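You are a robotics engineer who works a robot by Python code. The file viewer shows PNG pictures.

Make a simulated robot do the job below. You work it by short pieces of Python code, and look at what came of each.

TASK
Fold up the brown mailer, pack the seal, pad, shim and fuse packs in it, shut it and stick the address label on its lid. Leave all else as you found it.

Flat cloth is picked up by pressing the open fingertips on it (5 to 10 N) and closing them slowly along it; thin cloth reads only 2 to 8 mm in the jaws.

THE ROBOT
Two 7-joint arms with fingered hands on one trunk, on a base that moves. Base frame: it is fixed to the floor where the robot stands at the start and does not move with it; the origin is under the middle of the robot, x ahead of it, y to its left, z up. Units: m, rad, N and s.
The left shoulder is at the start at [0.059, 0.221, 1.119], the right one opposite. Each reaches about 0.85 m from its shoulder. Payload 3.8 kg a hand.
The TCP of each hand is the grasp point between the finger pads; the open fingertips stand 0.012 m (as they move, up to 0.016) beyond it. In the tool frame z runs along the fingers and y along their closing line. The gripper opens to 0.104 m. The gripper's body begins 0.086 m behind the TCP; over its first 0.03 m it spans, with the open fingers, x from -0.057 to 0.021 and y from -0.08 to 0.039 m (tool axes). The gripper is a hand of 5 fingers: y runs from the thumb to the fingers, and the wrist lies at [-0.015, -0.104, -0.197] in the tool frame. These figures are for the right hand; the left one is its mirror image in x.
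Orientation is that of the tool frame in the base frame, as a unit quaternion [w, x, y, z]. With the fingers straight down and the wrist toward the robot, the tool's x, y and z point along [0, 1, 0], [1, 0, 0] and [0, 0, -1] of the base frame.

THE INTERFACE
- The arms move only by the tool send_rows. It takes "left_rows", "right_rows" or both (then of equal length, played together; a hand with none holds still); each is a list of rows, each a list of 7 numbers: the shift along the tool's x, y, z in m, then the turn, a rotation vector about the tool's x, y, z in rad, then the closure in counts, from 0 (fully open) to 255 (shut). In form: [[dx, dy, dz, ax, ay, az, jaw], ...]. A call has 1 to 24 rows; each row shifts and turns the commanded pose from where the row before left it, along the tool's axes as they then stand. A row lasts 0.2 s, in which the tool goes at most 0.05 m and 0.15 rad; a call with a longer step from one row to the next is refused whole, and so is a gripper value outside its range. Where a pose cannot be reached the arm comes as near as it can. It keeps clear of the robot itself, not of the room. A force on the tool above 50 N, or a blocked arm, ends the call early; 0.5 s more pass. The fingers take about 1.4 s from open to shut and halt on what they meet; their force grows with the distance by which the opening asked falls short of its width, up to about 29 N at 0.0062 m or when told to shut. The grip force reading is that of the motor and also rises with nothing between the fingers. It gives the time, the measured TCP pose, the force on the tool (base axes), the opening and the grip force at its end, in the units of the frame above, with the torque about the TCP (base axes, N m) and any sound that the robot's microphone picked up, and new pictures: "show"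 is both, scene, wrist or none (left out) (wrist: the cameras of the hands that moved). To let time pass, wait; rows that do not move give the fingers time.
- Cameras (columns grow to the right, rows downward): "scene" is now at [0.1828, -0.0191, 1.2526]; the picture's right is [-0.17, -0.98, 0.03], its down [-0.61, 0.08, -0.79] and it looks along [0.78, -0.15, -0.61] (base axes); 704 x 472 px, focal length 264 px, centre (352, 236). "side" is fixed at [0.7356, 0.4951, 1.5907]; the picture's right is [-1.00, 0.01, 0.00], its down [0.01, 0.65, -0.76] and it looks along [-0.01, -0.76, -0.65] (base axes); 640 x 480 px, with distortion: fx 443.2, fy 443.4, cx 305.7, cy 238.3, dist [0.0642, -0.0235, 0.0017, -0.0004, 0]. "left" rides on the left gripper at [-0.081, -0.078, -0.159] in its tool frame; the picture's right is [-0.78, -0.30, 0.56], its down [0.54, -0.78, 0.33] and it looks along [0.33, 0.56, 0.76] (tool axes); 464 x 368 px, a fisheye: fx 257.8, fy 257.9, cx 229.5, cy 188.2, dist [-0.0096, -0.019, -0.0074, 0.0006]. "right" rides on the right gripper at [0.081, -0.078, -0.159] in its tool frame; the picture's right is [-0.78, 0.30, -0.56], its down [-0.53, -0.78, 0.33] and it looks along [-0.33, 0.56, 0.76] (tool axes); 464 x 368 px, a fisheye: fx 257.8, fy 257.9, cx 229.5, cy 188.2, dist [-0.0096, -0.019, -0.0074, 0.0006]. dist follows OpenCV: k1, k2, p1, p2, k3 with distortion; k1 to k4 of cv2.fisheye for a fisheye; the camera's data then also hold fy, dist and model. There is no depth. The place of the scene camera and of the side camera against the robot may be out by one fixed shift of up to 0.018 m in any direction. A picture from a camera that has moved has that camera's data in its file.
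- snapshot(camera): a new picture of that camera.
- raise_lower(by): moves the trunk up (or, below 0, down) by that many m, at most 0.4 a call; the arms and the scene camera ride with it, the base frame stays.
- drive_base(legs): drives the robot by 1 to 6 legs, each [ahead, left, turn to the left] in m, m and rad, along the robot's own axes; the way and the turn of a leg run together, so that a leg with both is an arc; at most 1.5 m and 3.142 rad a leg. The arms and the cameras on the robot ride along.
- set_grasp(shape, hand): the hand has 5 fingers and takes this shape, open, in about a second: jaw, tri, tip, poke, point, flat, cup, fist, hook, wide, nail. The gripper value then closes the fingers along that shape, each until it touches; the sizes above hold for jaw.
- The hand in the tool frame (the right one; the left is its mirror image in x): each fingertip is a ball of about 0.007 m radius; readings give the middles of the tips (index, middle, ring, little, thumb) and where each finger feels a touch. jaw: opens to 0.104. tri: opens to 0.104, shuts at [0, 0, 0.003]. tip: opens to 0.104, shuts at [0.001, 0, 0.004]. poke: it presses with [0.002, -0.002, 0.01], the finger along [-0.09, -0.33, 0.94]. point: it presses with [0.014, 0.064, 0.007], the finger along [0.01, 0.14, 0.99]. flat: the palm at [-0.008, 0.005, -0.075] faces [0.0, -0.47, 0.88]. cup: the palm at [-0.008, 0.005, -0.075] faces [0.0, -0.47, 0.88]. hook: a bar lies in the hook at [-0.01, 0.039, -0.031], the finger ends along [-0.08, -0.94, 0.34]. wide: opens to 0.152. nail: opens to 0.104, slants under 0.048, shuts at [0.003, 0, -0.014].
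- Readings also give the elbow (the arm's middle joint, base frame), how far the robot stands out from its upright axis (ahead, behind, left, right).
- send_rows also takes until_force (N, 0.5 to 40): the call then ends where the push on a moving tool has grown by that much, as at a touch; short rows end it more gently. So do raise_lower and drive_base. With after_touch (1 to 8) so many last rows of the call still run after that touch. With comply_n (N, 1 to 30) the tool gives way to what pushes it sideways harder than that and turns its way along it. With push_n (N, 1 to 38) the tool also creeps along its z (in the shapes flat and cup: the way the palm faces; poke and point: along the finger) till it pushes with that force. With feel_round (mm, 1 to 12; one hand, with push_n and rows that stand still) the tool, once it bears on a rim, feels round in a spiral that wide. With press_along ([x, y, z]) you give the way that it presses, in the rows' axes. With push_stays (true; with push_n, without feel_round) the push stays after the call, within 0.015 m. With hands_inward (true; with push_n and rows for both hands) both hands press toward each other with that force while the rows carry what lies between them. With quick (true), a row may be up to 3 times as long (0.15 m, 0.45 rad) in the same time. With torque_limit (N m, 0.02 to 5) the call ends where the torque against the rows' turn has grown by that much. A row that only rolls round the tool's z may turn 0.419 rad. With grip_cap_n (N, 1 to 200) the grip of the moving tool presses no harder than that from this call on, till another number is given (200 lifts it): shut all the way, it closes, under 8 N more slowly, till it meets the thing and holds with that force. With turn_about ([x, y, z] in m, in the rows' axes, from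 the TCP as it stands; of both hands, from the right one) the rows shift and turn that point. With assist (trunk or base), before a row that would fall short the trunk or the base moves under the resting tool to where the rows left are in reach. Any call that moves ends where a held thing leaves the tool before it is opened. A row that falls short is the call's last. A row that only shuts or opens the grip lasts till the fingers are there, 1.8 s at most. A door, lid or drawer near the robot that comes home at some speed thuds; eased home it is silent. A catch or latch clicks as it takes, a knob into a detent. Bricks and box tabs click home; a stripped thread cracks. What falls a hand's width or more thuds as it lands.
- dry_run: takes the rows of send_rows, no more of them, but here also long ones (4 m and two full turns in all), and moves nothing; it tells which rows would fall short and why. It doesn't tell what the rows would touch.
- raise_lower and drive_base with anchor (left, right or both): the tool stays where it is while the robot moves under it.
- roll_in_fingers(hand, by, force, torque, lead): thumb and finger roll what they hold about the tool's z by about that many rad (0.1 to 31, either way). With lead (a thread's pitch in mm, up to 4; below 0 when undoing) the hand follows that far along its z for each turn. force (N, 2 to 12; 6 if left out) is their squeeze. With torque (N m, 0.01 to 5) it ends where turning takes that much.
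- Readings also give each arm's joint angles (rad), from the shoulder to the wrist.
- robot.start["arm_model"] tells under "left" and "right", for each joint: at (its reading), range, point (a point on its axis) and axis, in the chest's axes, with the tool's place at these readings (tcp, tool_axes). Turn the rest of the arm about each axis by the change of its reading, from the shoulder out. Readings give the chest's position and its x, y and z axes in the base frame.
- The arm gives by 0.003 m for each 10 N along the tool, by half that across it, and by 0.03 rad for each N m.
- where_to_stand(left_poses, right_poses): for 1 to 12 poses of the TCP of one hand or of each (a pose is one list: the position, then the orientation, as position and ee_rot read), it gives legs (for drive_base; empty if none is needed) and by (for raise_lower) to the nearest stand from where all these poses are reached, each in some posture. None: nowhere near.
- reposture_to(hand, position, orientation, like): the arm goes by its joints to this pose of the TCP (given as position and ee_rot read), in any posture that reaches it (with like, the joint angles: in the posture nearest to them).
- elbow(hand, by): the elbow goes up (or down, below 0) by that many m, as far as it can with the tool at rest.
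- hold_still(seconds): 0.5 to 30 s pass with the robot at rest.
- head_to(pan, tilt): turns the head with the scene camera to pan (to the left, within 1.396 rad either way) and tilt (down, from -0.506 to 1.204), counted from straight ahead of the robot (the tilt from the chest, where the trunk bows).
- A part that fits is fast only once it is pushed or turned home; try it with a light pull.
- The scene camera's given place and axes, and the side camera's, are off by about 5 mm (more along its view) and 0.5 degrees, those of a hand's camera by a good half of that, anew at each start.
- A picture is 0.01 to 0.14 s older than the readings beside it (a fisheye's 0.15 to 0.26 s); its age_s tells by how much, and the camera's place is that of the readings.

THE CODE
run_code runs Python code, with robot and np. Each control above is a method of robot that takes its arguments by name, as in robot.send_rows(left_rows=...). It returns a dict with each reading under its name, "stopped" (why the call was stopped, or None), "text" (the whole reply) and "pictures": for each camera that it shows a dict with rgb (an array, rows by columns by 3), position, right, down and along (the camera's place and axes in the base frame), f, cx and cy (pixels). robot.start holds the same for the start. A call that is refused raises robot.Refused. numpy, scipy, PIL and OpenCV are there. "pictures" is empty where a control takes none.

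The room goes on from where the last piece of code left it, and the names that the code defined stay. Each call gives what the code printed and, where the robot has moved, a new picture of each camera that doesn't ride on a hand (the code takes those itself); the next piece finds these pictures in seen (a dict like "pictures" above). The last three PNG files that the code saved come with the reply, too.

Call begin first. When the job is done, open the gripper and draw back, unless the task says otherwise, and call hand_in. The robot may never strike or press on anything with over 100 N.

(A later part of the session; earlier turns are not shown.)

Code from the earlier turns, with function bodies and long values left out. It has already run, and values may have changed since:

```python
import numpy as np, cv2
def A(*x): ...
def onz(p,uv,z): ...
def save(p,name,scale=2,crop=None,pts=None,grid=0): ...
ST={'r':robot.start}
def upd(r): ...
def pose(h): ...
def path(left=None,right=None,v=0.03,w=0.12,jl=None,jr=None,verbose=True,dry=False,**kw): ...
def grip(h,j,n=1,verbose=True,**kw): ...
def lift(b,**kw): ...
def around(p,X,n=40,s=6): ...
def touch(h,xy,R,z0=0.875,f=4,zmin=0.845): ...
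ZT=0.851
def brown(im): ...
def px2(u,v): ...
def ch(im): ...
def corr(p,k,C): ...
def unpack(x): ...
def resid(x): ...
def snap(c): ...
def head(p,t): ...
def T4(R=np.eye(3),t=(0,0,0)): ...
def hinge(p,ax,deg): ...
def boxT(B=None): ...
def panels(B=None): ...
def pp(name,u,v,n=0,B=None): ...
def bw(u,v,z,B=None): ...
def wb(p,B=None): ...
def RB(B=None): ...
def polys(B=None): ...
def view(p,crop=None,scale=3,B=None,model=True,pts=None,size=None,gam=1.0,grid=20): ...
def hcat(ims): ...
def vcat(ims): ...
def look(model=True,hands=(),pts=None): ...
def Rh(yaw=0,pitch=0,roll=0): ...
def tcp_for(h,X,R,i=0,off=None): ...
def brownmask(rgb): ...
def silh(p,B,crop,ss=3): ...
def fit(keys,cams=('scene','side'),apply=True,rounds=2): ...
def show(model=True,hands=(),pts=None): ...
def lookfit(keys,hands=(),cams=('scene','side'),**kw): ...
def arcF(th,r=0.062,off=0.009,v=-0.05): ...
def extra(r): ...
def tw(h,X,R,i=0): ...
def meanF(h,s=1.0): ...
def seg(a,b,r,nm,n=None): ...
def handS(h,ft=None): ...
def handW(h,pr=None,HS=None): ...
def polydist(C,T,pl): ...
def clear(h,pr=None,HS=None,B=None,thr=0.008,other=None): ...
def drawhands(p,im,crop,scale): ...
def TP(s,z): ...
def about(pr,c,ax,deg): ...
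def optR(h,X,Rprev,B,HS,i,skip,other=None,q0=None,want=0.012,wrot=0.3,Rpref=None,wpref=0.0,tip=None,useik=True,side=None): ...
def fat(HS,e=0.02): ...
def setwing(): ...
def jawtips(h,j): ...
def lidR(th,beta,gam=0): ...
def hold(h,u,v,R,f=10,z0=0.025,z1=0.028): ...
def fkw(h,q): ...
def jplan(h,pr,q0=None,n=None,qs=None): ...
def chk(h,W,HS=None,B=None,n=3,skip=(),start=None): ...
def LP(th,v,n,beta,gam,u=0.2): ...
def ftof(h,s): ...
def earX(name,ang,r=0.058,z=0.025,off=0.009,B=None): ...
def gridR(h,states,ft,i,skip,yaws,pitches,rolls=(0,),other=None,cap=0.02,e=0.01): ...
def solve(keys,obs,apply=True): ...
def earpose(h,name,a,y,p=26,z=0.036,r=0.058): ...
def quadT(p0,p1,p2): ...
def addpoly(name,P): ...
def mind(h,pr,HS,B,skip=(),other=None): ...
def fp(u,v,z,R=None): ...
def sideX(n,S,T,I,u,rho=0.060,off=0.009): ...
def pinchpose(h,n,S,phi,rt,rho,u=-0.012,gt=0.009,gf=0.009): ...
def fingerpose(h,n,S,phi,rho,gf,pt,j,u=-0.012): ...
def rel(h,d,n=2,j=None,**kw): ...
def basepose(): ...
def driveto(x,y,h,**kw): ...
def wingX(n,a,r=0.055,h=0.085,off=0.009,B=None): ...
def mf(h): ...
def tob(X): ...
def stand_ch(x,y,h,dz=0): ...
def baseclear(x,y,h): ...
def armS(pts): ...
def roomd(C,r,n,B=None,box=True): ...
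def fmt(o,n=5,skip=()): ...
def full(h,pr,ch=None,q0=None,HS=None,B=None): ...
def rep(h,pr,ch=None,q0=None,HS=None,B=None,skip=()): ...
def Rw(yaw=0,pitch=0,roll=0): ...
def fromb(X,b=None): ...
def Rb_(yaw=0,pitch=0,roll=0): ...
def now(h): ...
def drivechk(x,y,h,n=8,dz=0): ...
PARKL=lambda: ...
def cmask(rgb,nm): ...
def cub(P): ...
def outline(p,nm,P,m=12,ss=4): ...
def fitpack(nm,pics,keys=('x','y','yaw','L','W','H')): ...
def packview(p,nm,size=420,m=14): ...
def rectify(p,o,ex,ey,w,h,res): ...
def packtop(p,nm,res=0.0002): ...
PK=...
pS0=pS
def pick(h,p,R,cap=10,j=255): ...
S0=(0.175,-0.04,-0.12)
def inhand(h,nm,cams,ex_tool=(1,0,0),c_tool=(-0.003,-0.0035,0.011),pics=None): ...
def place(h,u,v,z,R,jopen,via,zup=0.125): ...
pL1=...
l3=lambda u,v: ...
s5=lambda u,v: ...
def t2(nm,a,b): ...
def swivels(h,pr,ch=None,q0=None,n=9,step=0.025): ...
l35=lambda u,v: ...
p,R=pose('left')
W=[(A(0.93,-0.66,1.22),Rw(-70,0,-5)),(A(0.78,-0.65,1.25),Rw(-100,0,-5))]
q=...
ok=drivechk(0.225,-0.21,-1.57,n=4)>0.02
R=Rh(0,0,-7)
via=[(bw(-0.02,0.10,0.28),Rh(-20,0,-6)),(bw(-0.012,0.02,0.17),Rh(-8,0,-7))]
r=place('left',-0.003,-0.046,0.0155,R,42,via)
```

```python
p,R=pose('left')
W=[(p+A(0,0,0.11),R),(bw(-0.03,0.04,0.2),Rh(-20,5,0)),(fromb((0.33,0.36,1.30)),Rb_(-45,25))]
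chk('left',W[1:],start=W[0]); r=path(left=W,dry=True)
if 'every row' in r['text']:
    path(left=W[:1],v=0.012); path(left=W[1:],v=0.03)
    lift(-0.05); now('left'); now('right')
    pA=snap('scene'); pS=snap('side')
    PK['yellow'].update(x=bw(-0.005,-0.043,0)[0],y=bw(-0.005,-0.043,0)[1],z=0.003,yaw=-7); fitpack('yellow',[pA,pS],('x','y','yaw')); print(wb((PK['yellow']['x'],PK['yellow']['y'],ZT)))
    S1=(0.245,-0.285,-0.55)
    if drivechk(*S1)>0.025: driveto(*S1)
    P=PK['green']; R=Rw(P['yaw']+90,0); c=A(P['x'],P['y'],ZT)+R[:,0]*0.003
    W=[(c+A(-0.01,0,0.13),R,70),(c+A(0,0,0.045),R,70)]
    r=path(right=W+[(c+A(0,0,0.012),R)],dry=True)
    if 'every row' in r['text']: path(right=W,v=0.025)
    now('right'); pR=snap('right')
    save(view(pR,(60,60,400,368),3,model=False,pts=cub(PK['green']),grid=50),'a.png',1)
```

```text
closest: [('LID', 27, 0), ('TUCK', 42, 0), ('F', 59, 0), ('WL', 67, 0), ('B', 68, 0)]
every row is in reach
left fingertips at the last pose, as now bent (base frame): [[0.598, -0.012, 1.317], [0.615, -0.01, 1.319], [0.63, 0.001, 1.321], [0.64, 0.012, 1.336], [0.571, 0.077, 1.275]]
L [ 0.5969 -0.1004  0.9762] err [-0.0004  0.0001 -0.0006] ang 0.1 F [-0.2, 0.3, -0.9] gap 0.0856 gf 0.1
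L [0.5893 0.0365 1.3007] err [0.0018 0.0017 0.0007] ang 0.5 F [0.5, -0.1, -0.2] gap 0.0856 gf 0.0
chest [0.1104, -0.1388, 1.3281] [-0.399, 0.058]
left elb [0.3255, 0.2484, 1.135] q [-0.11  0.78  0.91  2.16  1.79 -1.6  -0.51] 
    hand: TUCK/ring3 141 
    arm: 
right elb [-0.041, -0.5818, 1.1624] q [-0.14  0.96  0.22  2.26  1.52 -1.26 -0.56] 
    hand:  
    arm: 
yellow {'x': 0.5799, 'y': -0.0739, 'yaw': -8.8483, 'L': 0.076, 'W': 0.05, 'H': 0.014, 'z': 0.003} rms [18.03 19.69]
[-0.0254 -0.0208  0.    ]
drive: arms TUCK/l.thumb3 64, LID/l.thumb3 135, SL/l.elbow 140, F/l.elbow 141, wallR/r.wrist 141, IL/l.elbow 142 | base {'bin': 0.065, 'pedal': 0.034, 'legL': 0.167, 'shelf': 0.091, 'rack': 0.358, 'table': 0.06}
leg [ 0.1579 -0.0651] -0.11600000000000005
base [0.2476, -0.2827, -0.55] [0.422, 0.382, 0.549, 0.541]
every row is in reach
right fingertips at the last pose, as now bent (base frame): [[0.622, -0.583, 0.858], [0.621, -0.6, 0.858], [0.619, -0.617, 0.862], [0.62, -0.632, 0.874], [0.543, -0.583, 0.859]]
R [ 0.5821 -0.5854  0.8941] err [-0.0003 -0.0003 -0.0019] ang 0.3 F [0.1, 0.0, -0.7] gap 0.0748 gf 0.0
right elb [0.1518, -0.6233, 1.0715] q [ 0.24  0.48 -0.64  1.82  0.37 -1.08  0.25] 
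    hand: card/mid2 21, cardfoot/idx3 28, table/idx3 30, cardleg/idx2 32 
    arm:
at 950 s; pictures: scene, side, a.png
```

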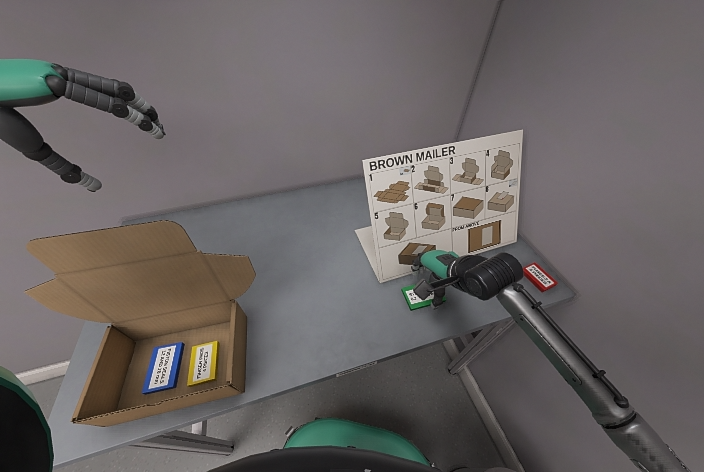

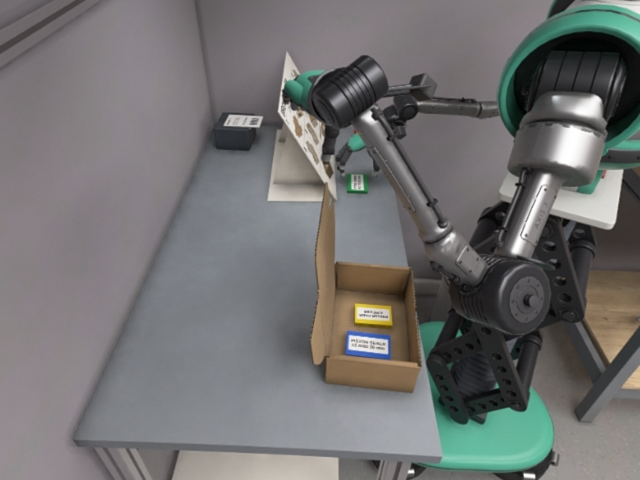

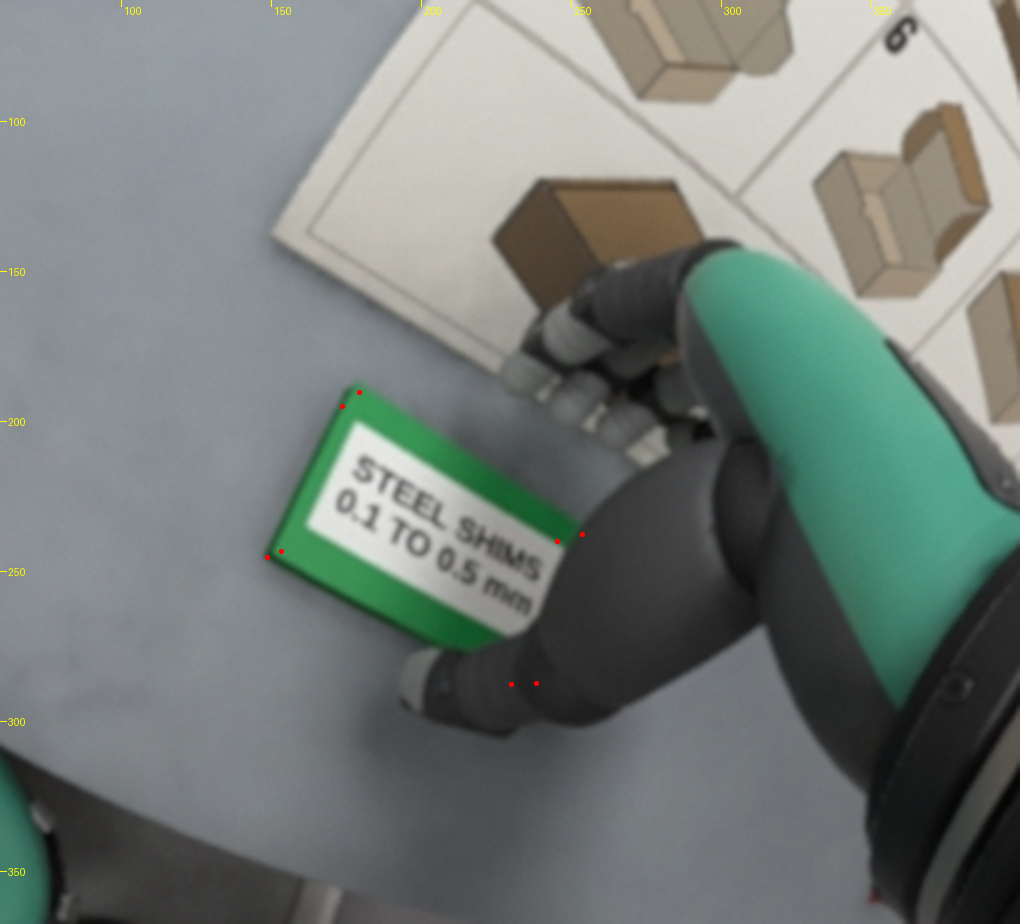

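```python
P.update(x=0.5825,y=-0.587); R=Rw(P['yaw']+90,0); c=A(P['x'],P['y'],ZT)+R[:,0]*0.003
pick('right',c+A(0,0,0.012),R)
path(right=[(pose('right')[0]+A(-0.003,0,0.03),R)],v=0.008); print(meanF('right',0.7))
pR=snap('right'); save(view(pR,(60,100,400,368),3,model=False,grid=50),'a.png',1)
Y4=np.array([onz(pS,uv,ZT+0.017) for uv in ((355,304),(390.5,306),(392,321.5),(354.5,319))]); print(wb(Y4))
```

```text
stopped in row 6 (right hand): the force on the tool changed by as much as was asked; the commanded pose now lies on the row's line, as far along as the tool got [ 0.0006  0.0007 -0.0009] [ 0.1 -0.4  2. ]
R [0.5815, -0.585, 0.8626] F [-0.1, 0.0, 0.2] gap 0.0523 gf 10.5 jaw q [0.218, 0.459, -0.658, 1.747, 0.349, -0.995, 0.237]
  >> left_mean force: [-0.11, -0.1, 0.18]
  >> right_mean force: [0.16, -0.13, 0.1]
  >> right_touch: [[0.0065, 0.0298, 0.0038], [-0.0104, 0.0274, 0.0036], [-0.0262, 0.0279, 0.0031], -, [0.0012, -0.0291, 0.0027]]
  >> right_touch: [[0.0056, 0.0286, 0.0047], [-0.0101, 0.0286, 0.0039], [-0.0264, 0.0282, 0.0052], -, [0.0005, -0.0291, 0.003]]
R [ 0.579  -0.5842  0.8926] err [ 0.0005  0.0008 -0.    ] ang 0.4 F [-0.2, 0.4, -1.0] gap 0.0521 gf 9.3
(array([ 0.04, -0.32, -0.66]), [[0.0067, 0.0288, 0.0049], [-0.011, 0.028, 0.0043], [-0.0279, 0.0286, 0.0054], None, [0.0, -0.029, 0.0031]])
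[[ 0.031  -0.0616  0.017 ]
 [-0.0429 -0.0649  0.017 ]
 [-0.0445 -0.0243  0.017 ]
 [ 0.031  -0.0217  0.017 ]]
at 957 s; pictures: scene, side, a.png
```

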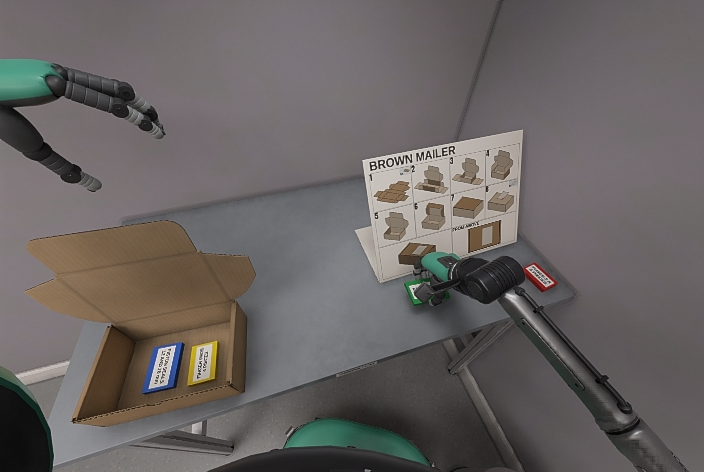

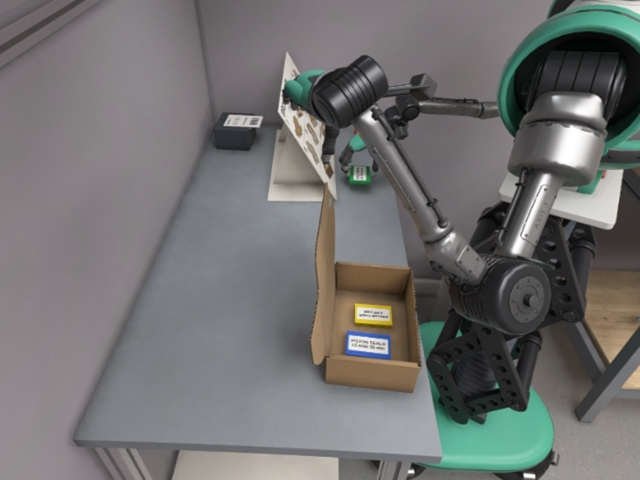

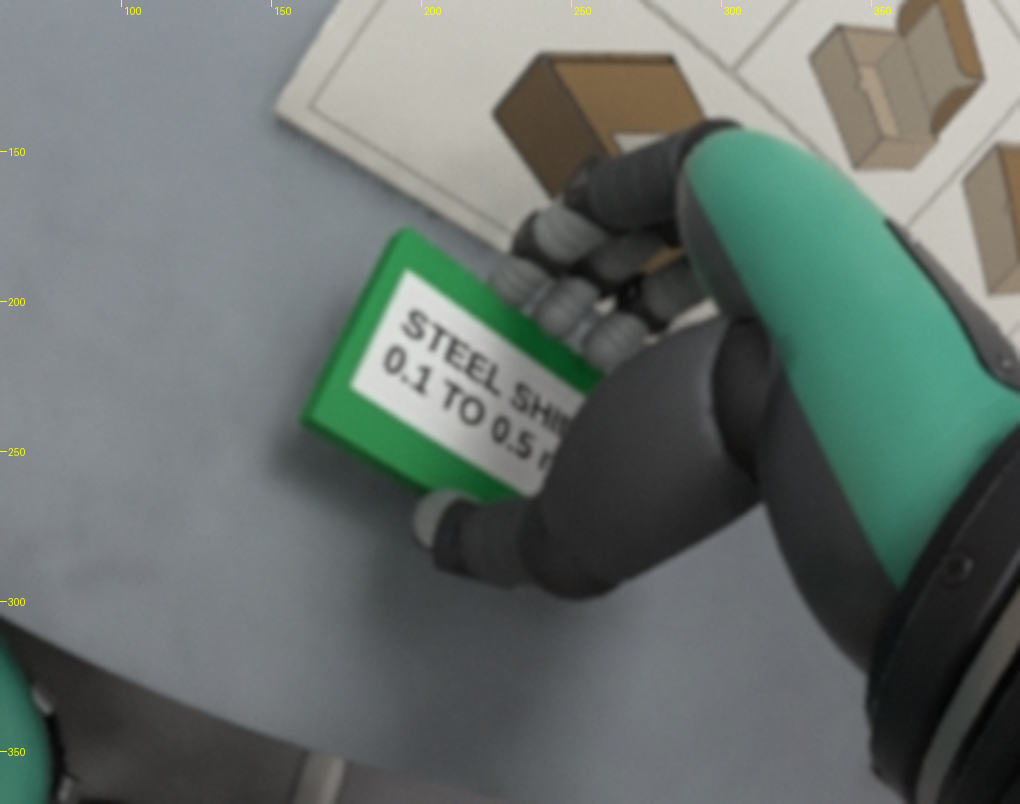

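```python
p,R=pose('right')
W=[(A(p[0]-0.01,p[1],ZT+0.10),R),(fromb((0.42,-0.20,ZT+0.13)),Rb_(60,0))]
r=path(right=W,dry=True)
if 'every row' in r['text']:
    r=path(right=W,v=0.02,w=0.08)
    if not r['stopped'] and drivechk(*S0)>0.02:
        driveto(*S0); head(0,0.85); print(ST['r']['right_finger_gap'])
        if ST['r']['right_finger_gap']>0.045:
            R=Rh(90,0); r=place('right',0.004,0.034,0.0265,R,95,[(bw(0.0,-0.12,0.135),R)])
look(hands=('right',))
```

```text
every row is in reach
right fingertips at the last pose, as now bent (base frame): [[0.527, -0.652, 0.978], [0.536, -0.667, 0.978], [0.542, -0.682, 0.982], [0.548, -0.697, 0.994], [0.47, -0.69, 0.979]]
  >> right_touch: [[0.0063, 0.0289, 0.0036], [-0.0116, 0.0278, 0.0046], [-0.0268, 0.0281, 0.0052], -, [0.0, -0.0296, 0.0026]]
R [ 0.5009 -0.6744  0.9829] err [-0.0002 -0.0016  0.0019] ang 0.2 F [-0.9, -0.2, -0.1] gap 0.0521 gf 10.4
drive: arms WR/r.ring1 45, TUCK/l.thumb3 63, SR/r.idx2 87, IR/r.idx2 93, LID/r.mid1 95, card/r.lit2 96, B/r.mid2 108 | base {'bin': 0.069, 'pedal': 0.037, 'legL': 0.083, 'shelf': 0.088, 'rack': 0.362, 'table': 0.058}
leg [-0.1495  0.207 ] 0.43000000000000005
  >> right_touch: [[0.0058, 0.0289, 0.0032], [-0.0107, 0.0277, 0.0035], [-0.028, 0.0281, 0.0063], -, [0.0004, -0.0301, 0.0041]]
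base [0.1733, -0.0447, -0.119] [0.494, 0.383, 0.545, 0.523]
0.0513
closest: [('IL', 8, 2), ('TL', 9, 2), ('eBL', 13, 2), ('SL', 16, 2), ('LID', 17, 2)]
every row is in reach
right fingertips at the last pose, as now bent (base frame): [[0.613, 0.012, 0.884], [0.63, 0.011, 0.884], [0.645, 0.004, 0.889], [0.661, 0.003, 0.9], [0.611, -0.057, 0.884]]
stopped in row 3 (right hand): the force on the tool changed by as much as was asked; the commanded pose now lies on the row's line, as far along as the tool got [0.0023 0.0335 0.0363] [0.4 0.3 0.3]
R [0.6139, -0.0234, 0.8875] F [0.3, -0.1, -0.5] gap 0.0656 gf 0.1 jaw q [0.651, 0.159, -0.906, 1.253, 1.08, -1.15, -0.916]
  >> left_mean force: [0.12, -0.1, -0.03]
  >> right_mean force: [-0.05, 0.13, 0.11]
at 973 s; pictures: scene, side, a.png, b.png
```

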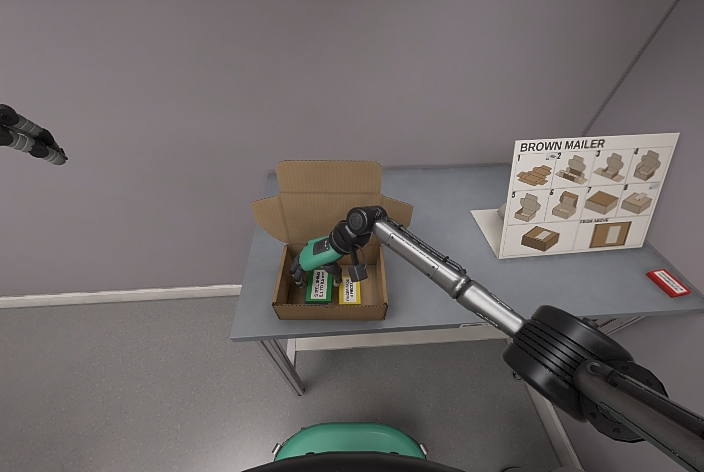

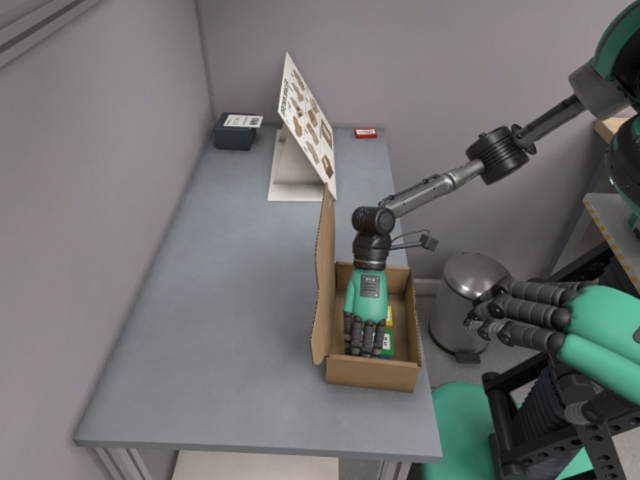

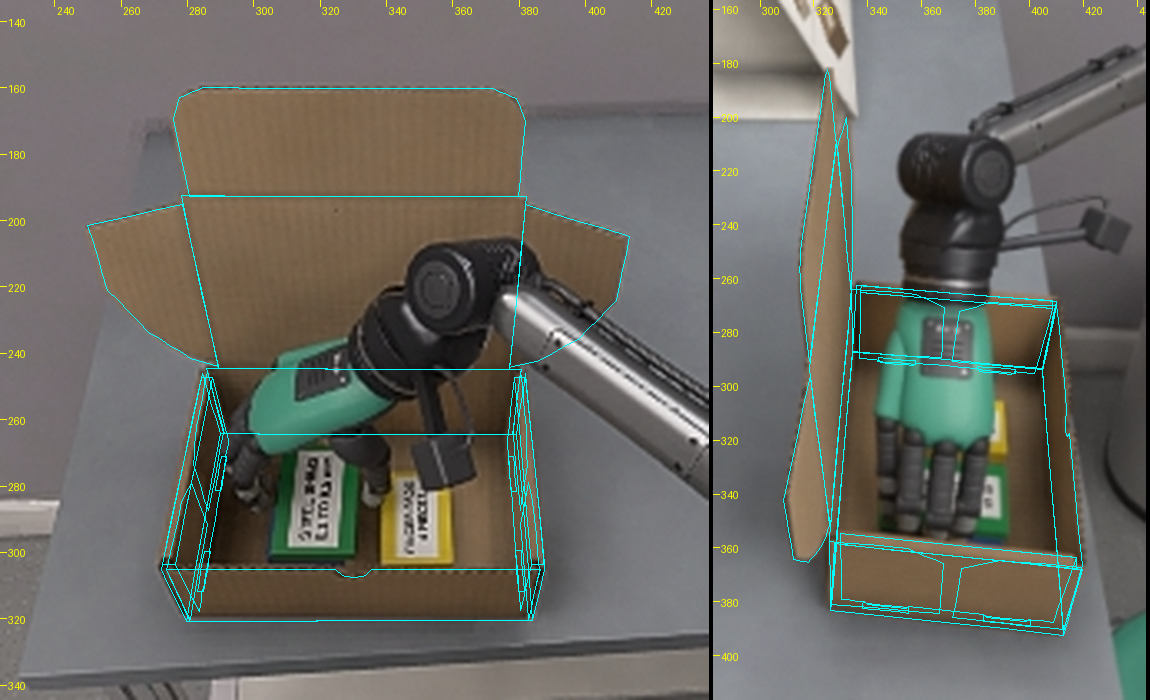

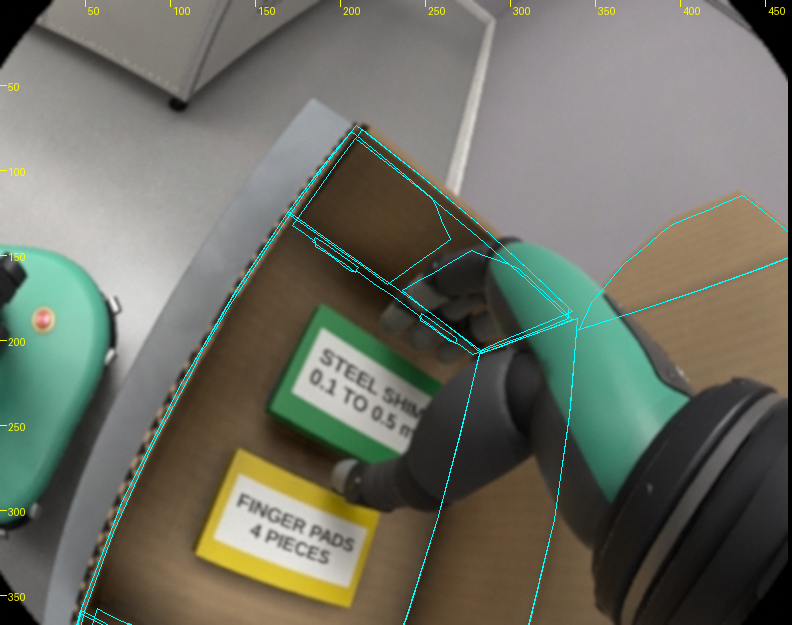

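```python
p,R=pose('right')
W=[(p+A(0,0,0.095),R),(bw(-0.02,-0.12,0.14),R),(fromb((0.40,-0.22,ZT+0.16)),Rb_(45,5))]
r=path(right=W,dry=True)
if 'every row' in r['text']:
    path(right=W[:1],v=0.015); path(right=W[1:],v=0.03)
    if drivechk(*S1)>0.025: driveto(*S1)
pA=head(-0.3,0.8); pS=snap('side'); pR=snap('right')
PK['red'].update(H=0.014,W=0.043,L=0.07); fitpack('red',[pA,pS,pL1])
print('wall foot',[onz(pA,uv,ZT) for uv in []])
save(hcat([packview(pA,'red',m=30,size=600),packview(pS,'red',m=20,size=600)]),'a.png',1)
save(view(pR,(60,60,464,368),3,model=False,pts=cub(PK['red']),grid=50),'b.png',1)
P=PK['red']; HSg=handS('right',jawtips('right',30))
for yaw,rl in ((3,-10),(3,-15),(-7,-10),(-7,-15),(-15,-10)):
    R=Rw(yaw,0,rl); print(yaw,rl,end=' '); rep('right',(A(P['x'],P['y']+0.003,ZT+0.012),R),HS=HSg,skip=('table',))
```

```text
every row is in reach
right fingertips at the last pose, as now bent (base frame): [[0.573, -0.281, 1.008], [0.583, -0.295, 1.009], [0.594, -0.308, 1.012], [0.601, -0.32, 1.023], [0.513, -0.336, 1.002]]
R [ 0.6133 -0.022   0.9818] err [-0.0006  0.0014 -0.0007] ang 0.5 F [-0.3, 0.3, 0.5] gap 0.0656 gf 0.1
R [ 0.5442 -0.3105  1.0089] err [-0.0002  0.0001 -0.0021] ang 0.3 F [0.1, 0.5, 0.5] gap 0.0656 gf 0.1
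drive: arms TUCK/l.thumb3 63, WR/r.ring1 82, SR/r.idx3 124, card/r.ring2 127, IR/r.idx3 131, LID/r.mid1 133, SL/l.el | base {'bin': 0.065, 'pedal': 0.034, 'legL': 0.086, 'shelf': 0.091, 'rack': 0.358, 'table': 0.06}
leg [ 0.1478 -0.205 ] -0.43100000000000005
base [0.2464, -0.2854, -0.549] [0.47, 0.382, 0.551, 0.546]
red {'x': 0.5416, 'y': -0.8857, 'yaw': 189.1241, 'L': 0.0315, 'W': 0.0455, 'H': 0.0095} rms [3.75 2.86 5.61]
wall foot []
3 -10 e 0.000 a 0.0 m 1.06 q [ 0.49  0.66 -0.44  1.12  1.06 -0.81 -0.75] elb [ 0.17 -0.69  1.13] 
    hand: wallR/wrist 14, cardfoot/mid2 26, card/mid2 28, cardleg2/idx2 54 
    arm: wallR/fore 36
3 -15 e 0.000 a 0.0 m 1.08 q [ 0.44  0.67 -0.46  1.19  0.94 -0.75 -0.68] elb [ 0.16 -0.69  1.13] 
    hand: wallR/lit3 25, cardfoot/mid2 27, card/mid2 28, cardleg2/idx2 53 
    arm: wallR/fore 53
-7 -10 e 0.000 a 0.0 m 1.05 q [ 0.45  0.65 -0.44  1.19  0.85 -0.78 -0.45] elb [ 0.16 -0.69  1.12] 
    hand: wallR/lit3 13, cardfoot/mid2 28, card/mid2 29, cardleg2/idx2 59 
    arm: wallR/fore 54
-7 -15 e 0.000 a 0.0 m 1.05 q [ 0.42  0.65 -0.45  1.25  0.71 -0.76 -0.36] elb [ 0.15 -0.69  1.12] 
    hand: wallR/lit3 16, cardfoot/idx2 27, card/idx2 29, cardleg2/idx2 58 
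    arm: wallR/fore 71
-15 -10 e 0.000 a 0.0 m 1.05 q [ 0.43  0.64 -0.44  1.23  0.69 -0.79 -0.2 ] elb [ 0.16 -0.69  1.12] 
    hand: wallR/lit3 7, cardfoot/idx2 28, card/idx2 29, cardleg2/idx2 65 
    arm: wallR/fore 68
at 981 s; pictures: scene, side, a.png, b.png
```

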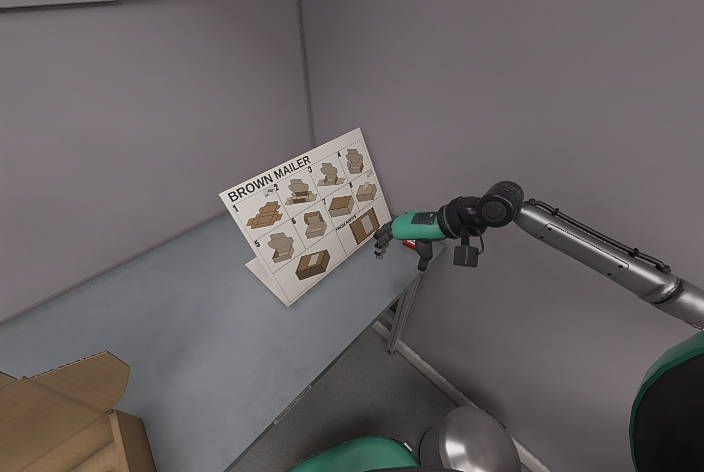

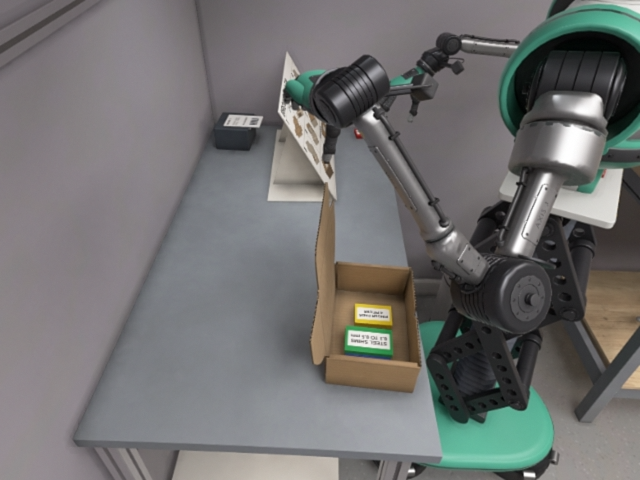

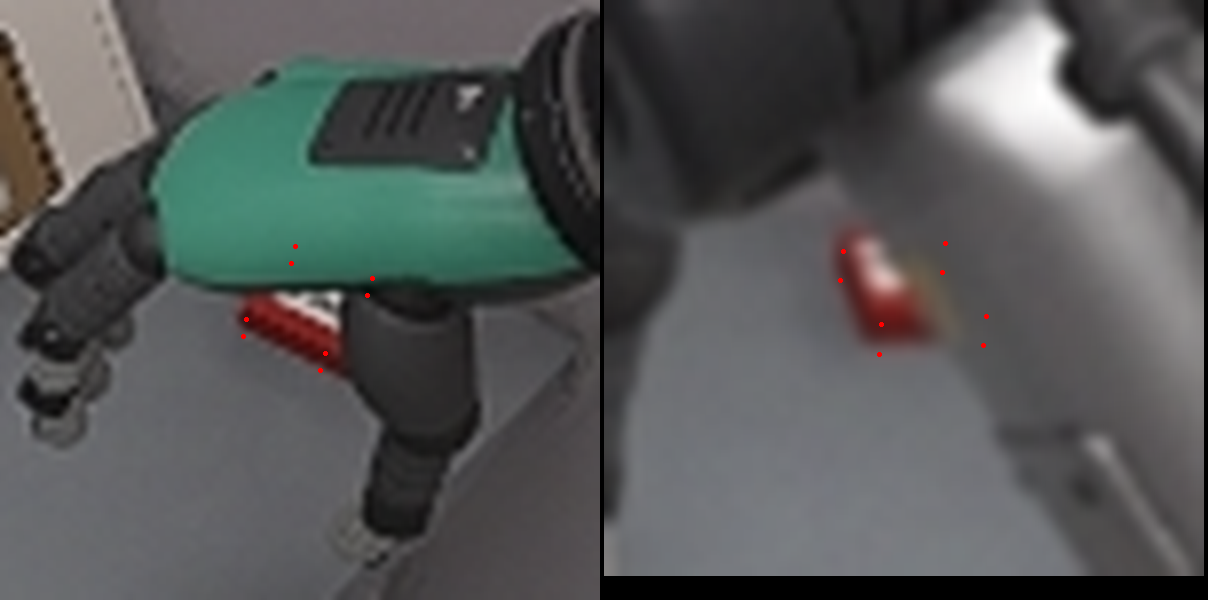

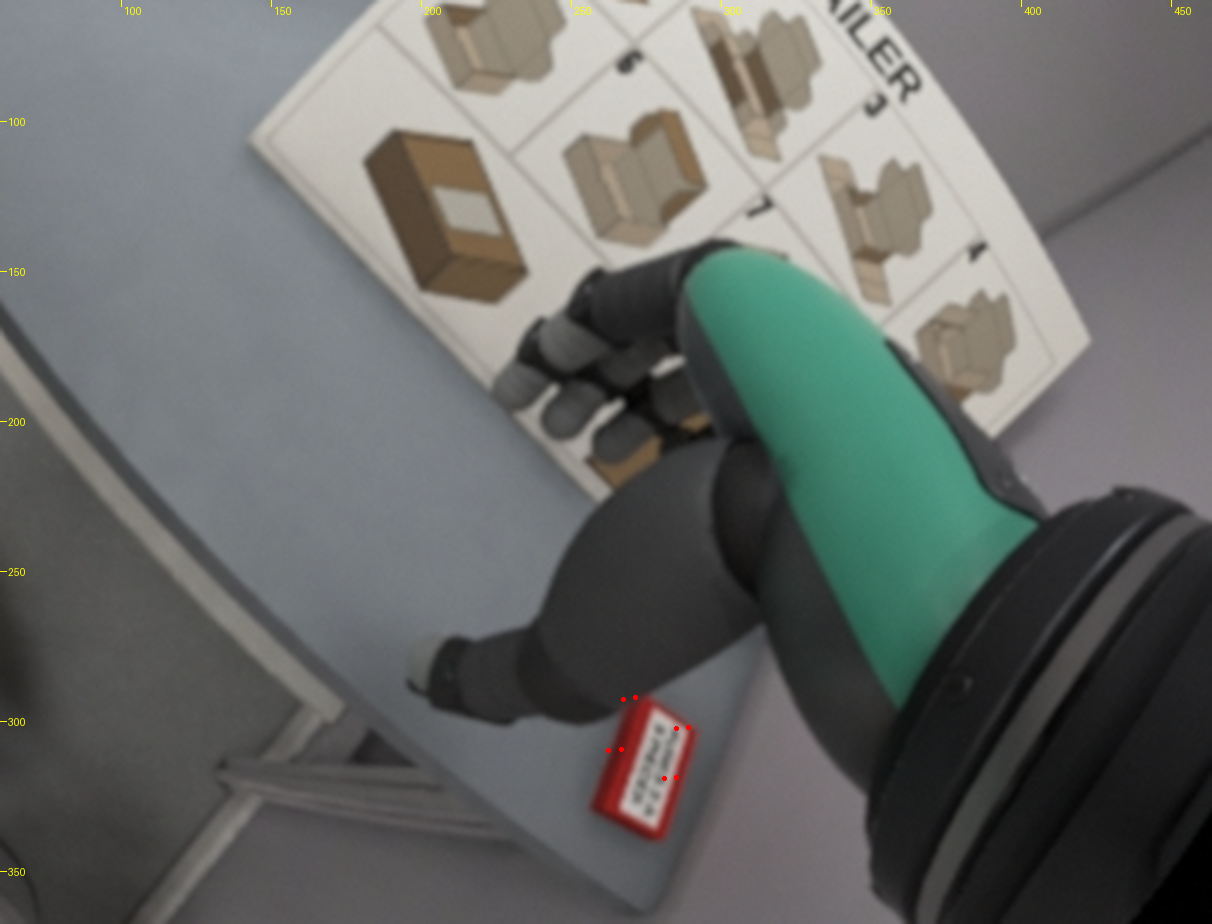

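```python
PK['red'].update(x=0.526,y=-0.893,yaw=184,H=0.014,W=0.043,L=0.07); fitpack('red',[pR,pS0,pL1])
r3=lambda u,v:(60+u/3-.5,60+v/3-.5)
print([onz(pR,r3(*a),ZT) for a in ((646,912),(705,790),(765,650))])
P=PK['red']
for yaw,rl in ((3,-12),(3,-16),(-2,-14)):
    R=Rw(yaw,0,rl); print(yaw,rl,end=' '); rep('right',(A(P['x'],P['y']+0.007,ZT+0.012),R),HS=HSg,skip=('table',)); print((jawtips('right',80)@R.T)[:,1:].round(4).tolist())
```

```text
red {'x': 0.5244, 'y': -0.8903, 'yaw': 184.4192, 'L': 0.0678, 'W': 0.0444, 'H': 0.0118} rms [0.53 1.04 0.76]
[array([ 0.4538, -0.9376,  0.851 ]), array([ 0.5397, -0.946 ,  0.851 ]), array([ 0.6554, -0.9595,  0.851 ])]
3 -12 e 0.000 a 0.0 m 1.11 q [ 0.41  0.71 -0.42  1.21  1.03 -0.78 -0.72] elb [ 0.14 -0.69  1.13] 
    hand: wallR/wrist 19, cardfoot/mid2 42, card/mid2 43, cardleg2/idx2 69 
    arm: wallR/fore 41
[[0.0072, -0.0048], [-0.0091, -0.001], [-0.0248, 0.0058], [-0.0374, 0.0211], [-0.0026, -0.0018]]
3 -16 e 0.000 a 0.0 m 1.12 q [ 0.38  0.72 -0.43  1.26  0.93 -0.74 -0.66] elb [ 0.14 -0.69  1.13] 
    hand: wallR/lit3 24, cardfoot/mid2 42, card/mid2 43, cardleg2/idx2 68 
    arm: wallR/fore 55
[[0.0069, -0.0052], [-0.0091, -0.0002], [-0.0244, 0.0077], [-0.0358, 0.0238], [-0.0027, -0.0018]]
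-2 -14 e 0.000 a 0.0 m 1.11 q [ 0.38  0.7  -0.42  1.27  0.87 -0.75 -0.53] elb [ 0.14 -0.69  1.12] 
    hand: wallR/lit3 18, cardfoot/mid2 42, card/mid2 43, cardleg2/idx2 70 
    arm: wallR/fore 57
[[0.0034, -0.005], [-0.0128, -0.0006], [-0.0284, 0.0067], [-0.0403, 0.0225], [0.0011, -0.0018]]
at 981 s; pictures: none, as the robot has not moved
```

```python
R=Rw(3,2.2,-14); c=A(P['x'],P['y']+0.005,ZT)
W=[(c+A(0,0.06,0.11),R,40),(c+A(0,0.003,0.045),R,40)]
r=path(right=W+[(c+A(0,0,0.012),R)],dry=True)
if 'every row' in r['text']:
    path(right=W[:1],v=0.02); now('right'); path(right=W[1:],v=0.008,until_force=4); now('right')
pR=snap('right'); pA=snap('scene')
save(hcat([view(pR,(100,100,400,368),3,model=False,pts=cub(PK['red']),grid=50),packview(pA,'red',m=45,size=700)]),'a.png',1)
```

```text
every row is in reach
right fingertips at the last pose, as now bent (base frame): [[0.564, -0.878, 0.86], [0.565, -0.895, 0.865], [0.566, -0.91, 0.872], [0.569, -0.922, 0.887], [0.484, -0.889, 0.859]]
R [ 0.5253 -0.8268  0.9616] err [ 0.0009 -0.0015  0.0006] ang 0.2 F [0.0, 0.0, -0.4] gap 0.0884 gf 0.1
right elb [0.0969, -0.7052, 1.1437] q [ 0.28  0.86 -0.35  1.7   0.89 -0.93 -0.36] 
    hand: wallR/lit3 79, card/mid2 96, table/thumb3 97, cardleg2/mid2 107, cardfoot/idx3 
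    arm: wallR/fore 102
R [ 0.5239 -0.8812  0.8959] err [-0.0005  0.0011 -0.0001] ang 0.2 F [-0.7, -0.1, 0.2] gap 0.0884 gf 0.1
right elb [0.1215, -0.701, 1.1316] q [ 0.36  0.78 -0.4   1.35  1.02 -0.78 -0.65] 
    hand: wallR/lit3 24, table/thumb3 32, cardfoot/idx3 63, card/mid2 63, cardleg2/idx2  
    arm: wallR/fore 48
at 987 s; pictures: scene, side, a.png
```

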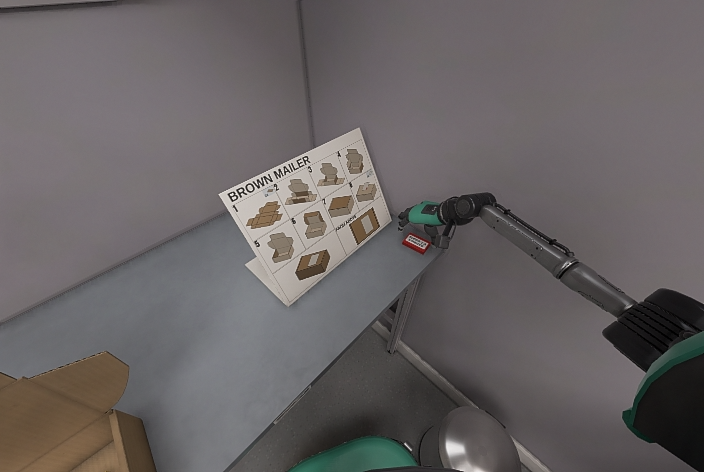

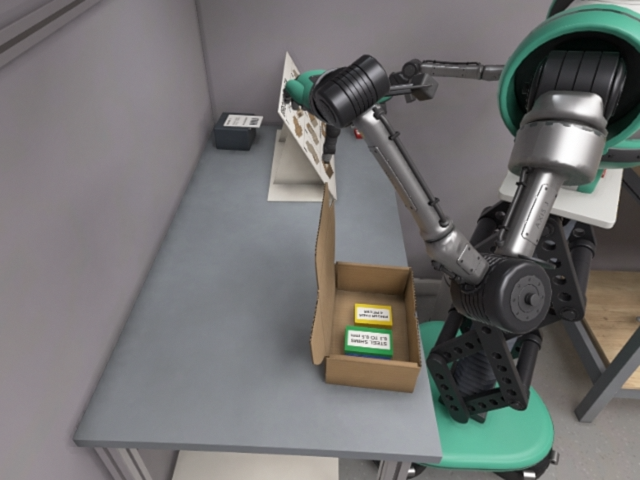

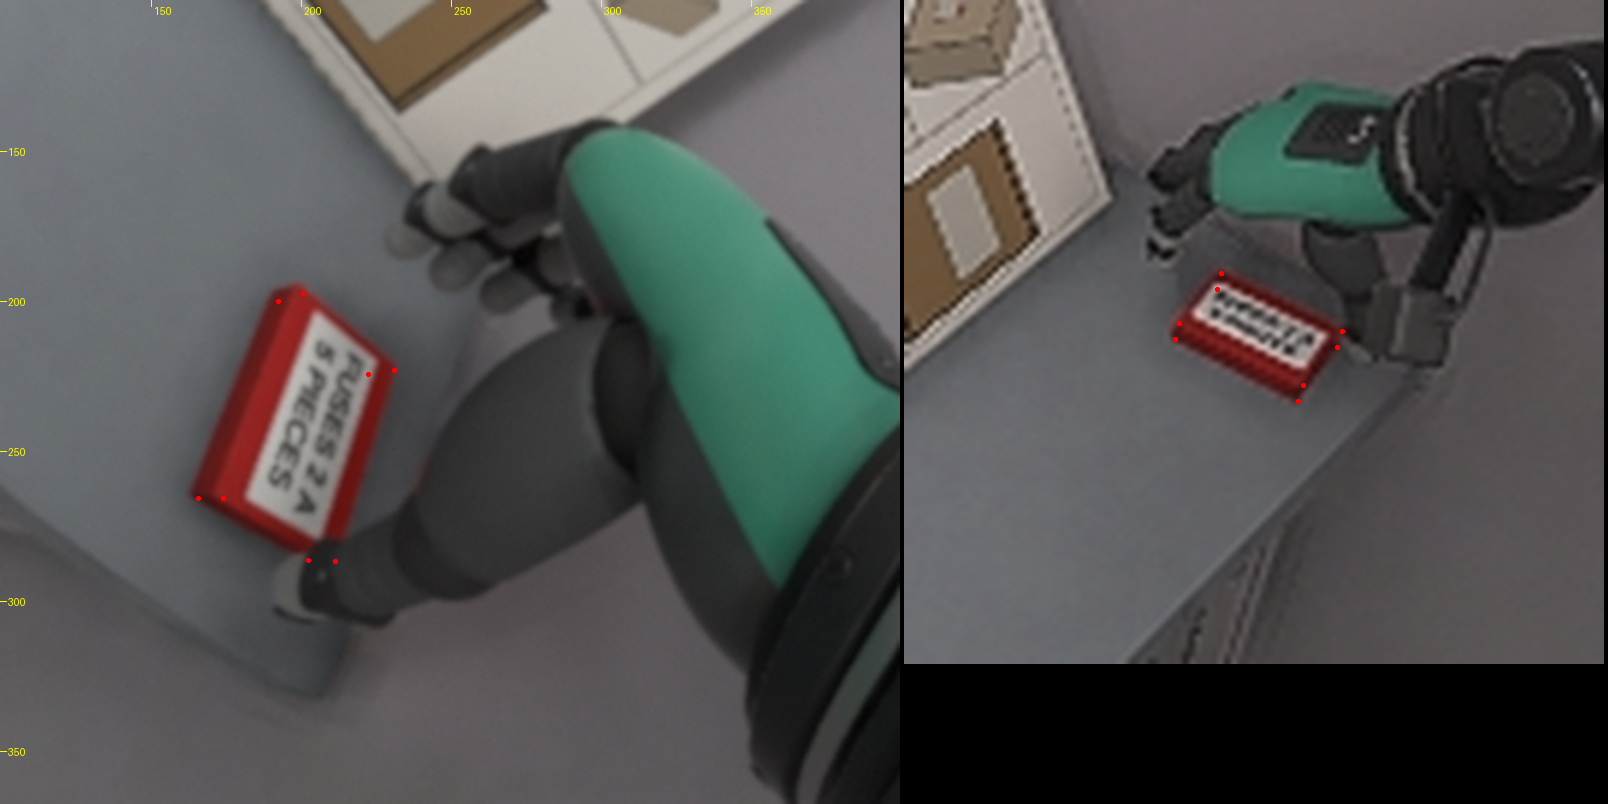

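```python
def touchdown(h,p,R,f=2.0,v=0.002,need=0.8):
    for k in range(5):
        r=path(**{h:[(p,R)]},v=v,until_force=f,verbose=False); m,t=meanF(h,0.5)
        if not r['stopped'] or np.linalg.norm(m)>need: break
    print('touch',bool(r['stopped']),pose(h)[0],m,t); return r
def pick(h,p,R,cap=10,j=255):
    path(**{h:[(p+A(0,0,0.01),R)]},v=0.008,verbose=False,until_force=5)
    touchdown(h,p+A(0,0,-0.003),R,f=2.5)
    path(**{h:[(A(p[0],p[1],pose(h)[0][2]+0.0008),R)]},v=0.003,verbose=False)
    return grip(h,j,n=3,grip_cap_n=cap)
c=A(0.525,-0.886,ZT)
pick('right',c+A(0,0,0.011),R)
path(right=[(pose('right')[0]+A(0,0.004,0.025),R)],v=0.006); print(meanF('right',0.7))
pR=snap('right'); pA=snap('scene'); save(hcat([view(pR,(100,100,400,368),3,model=False,grid=50),packview(pA,'red',m=45,size=700)]),'a.png',1)
```

```text
touch True [ 0.5244 -0.8854  0.8622] [-0.19 -0.25  1.22] [None, None, None, None, [0.0035, -0.0596, 0.0104]]
R [0.5238, -0.8867, 0.8631] F [-1.5, -0.6, 2.7] gap 0.0652 gf 10.4 jaw q [0.38, 0.721, -0.419, 1.23, 1.042, -0.724, -0.738]
  >> left_mean force: [-0.25, 0.12, 0.14]
  >> right_mean force: [-0.63, 0.0, 2.11]
  >> right_touch: [[0.0061, 0.0342, 0.0039], [-0.011, 0.0341, 0.0037], -, -, [-0.0009, -0.0382, 0.006]]
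  >> right_touch: [[0.0057, 0.0342, 0.0033], [-0.0112, 0.0339, 0.0042], -, -, [-0.0002, -0.0357, 0.0034]]
R [ 0.5245 -0.881   0.8872] err [ 0.0007  0.0017 -0.0009] ang 0.2 F [0.2, 0.2, -0.2] gap 0.0662 gf 10.2
(array([-0.2 ,  0.15, -0.06]), [[0.006, 0.0332, 0.0041], [-0.0106, 0.0353, 0.0046], None, None, [-0.0004, -0.0361, 0.0031]])
at 996 s; pictures: scene, side, a.png
```

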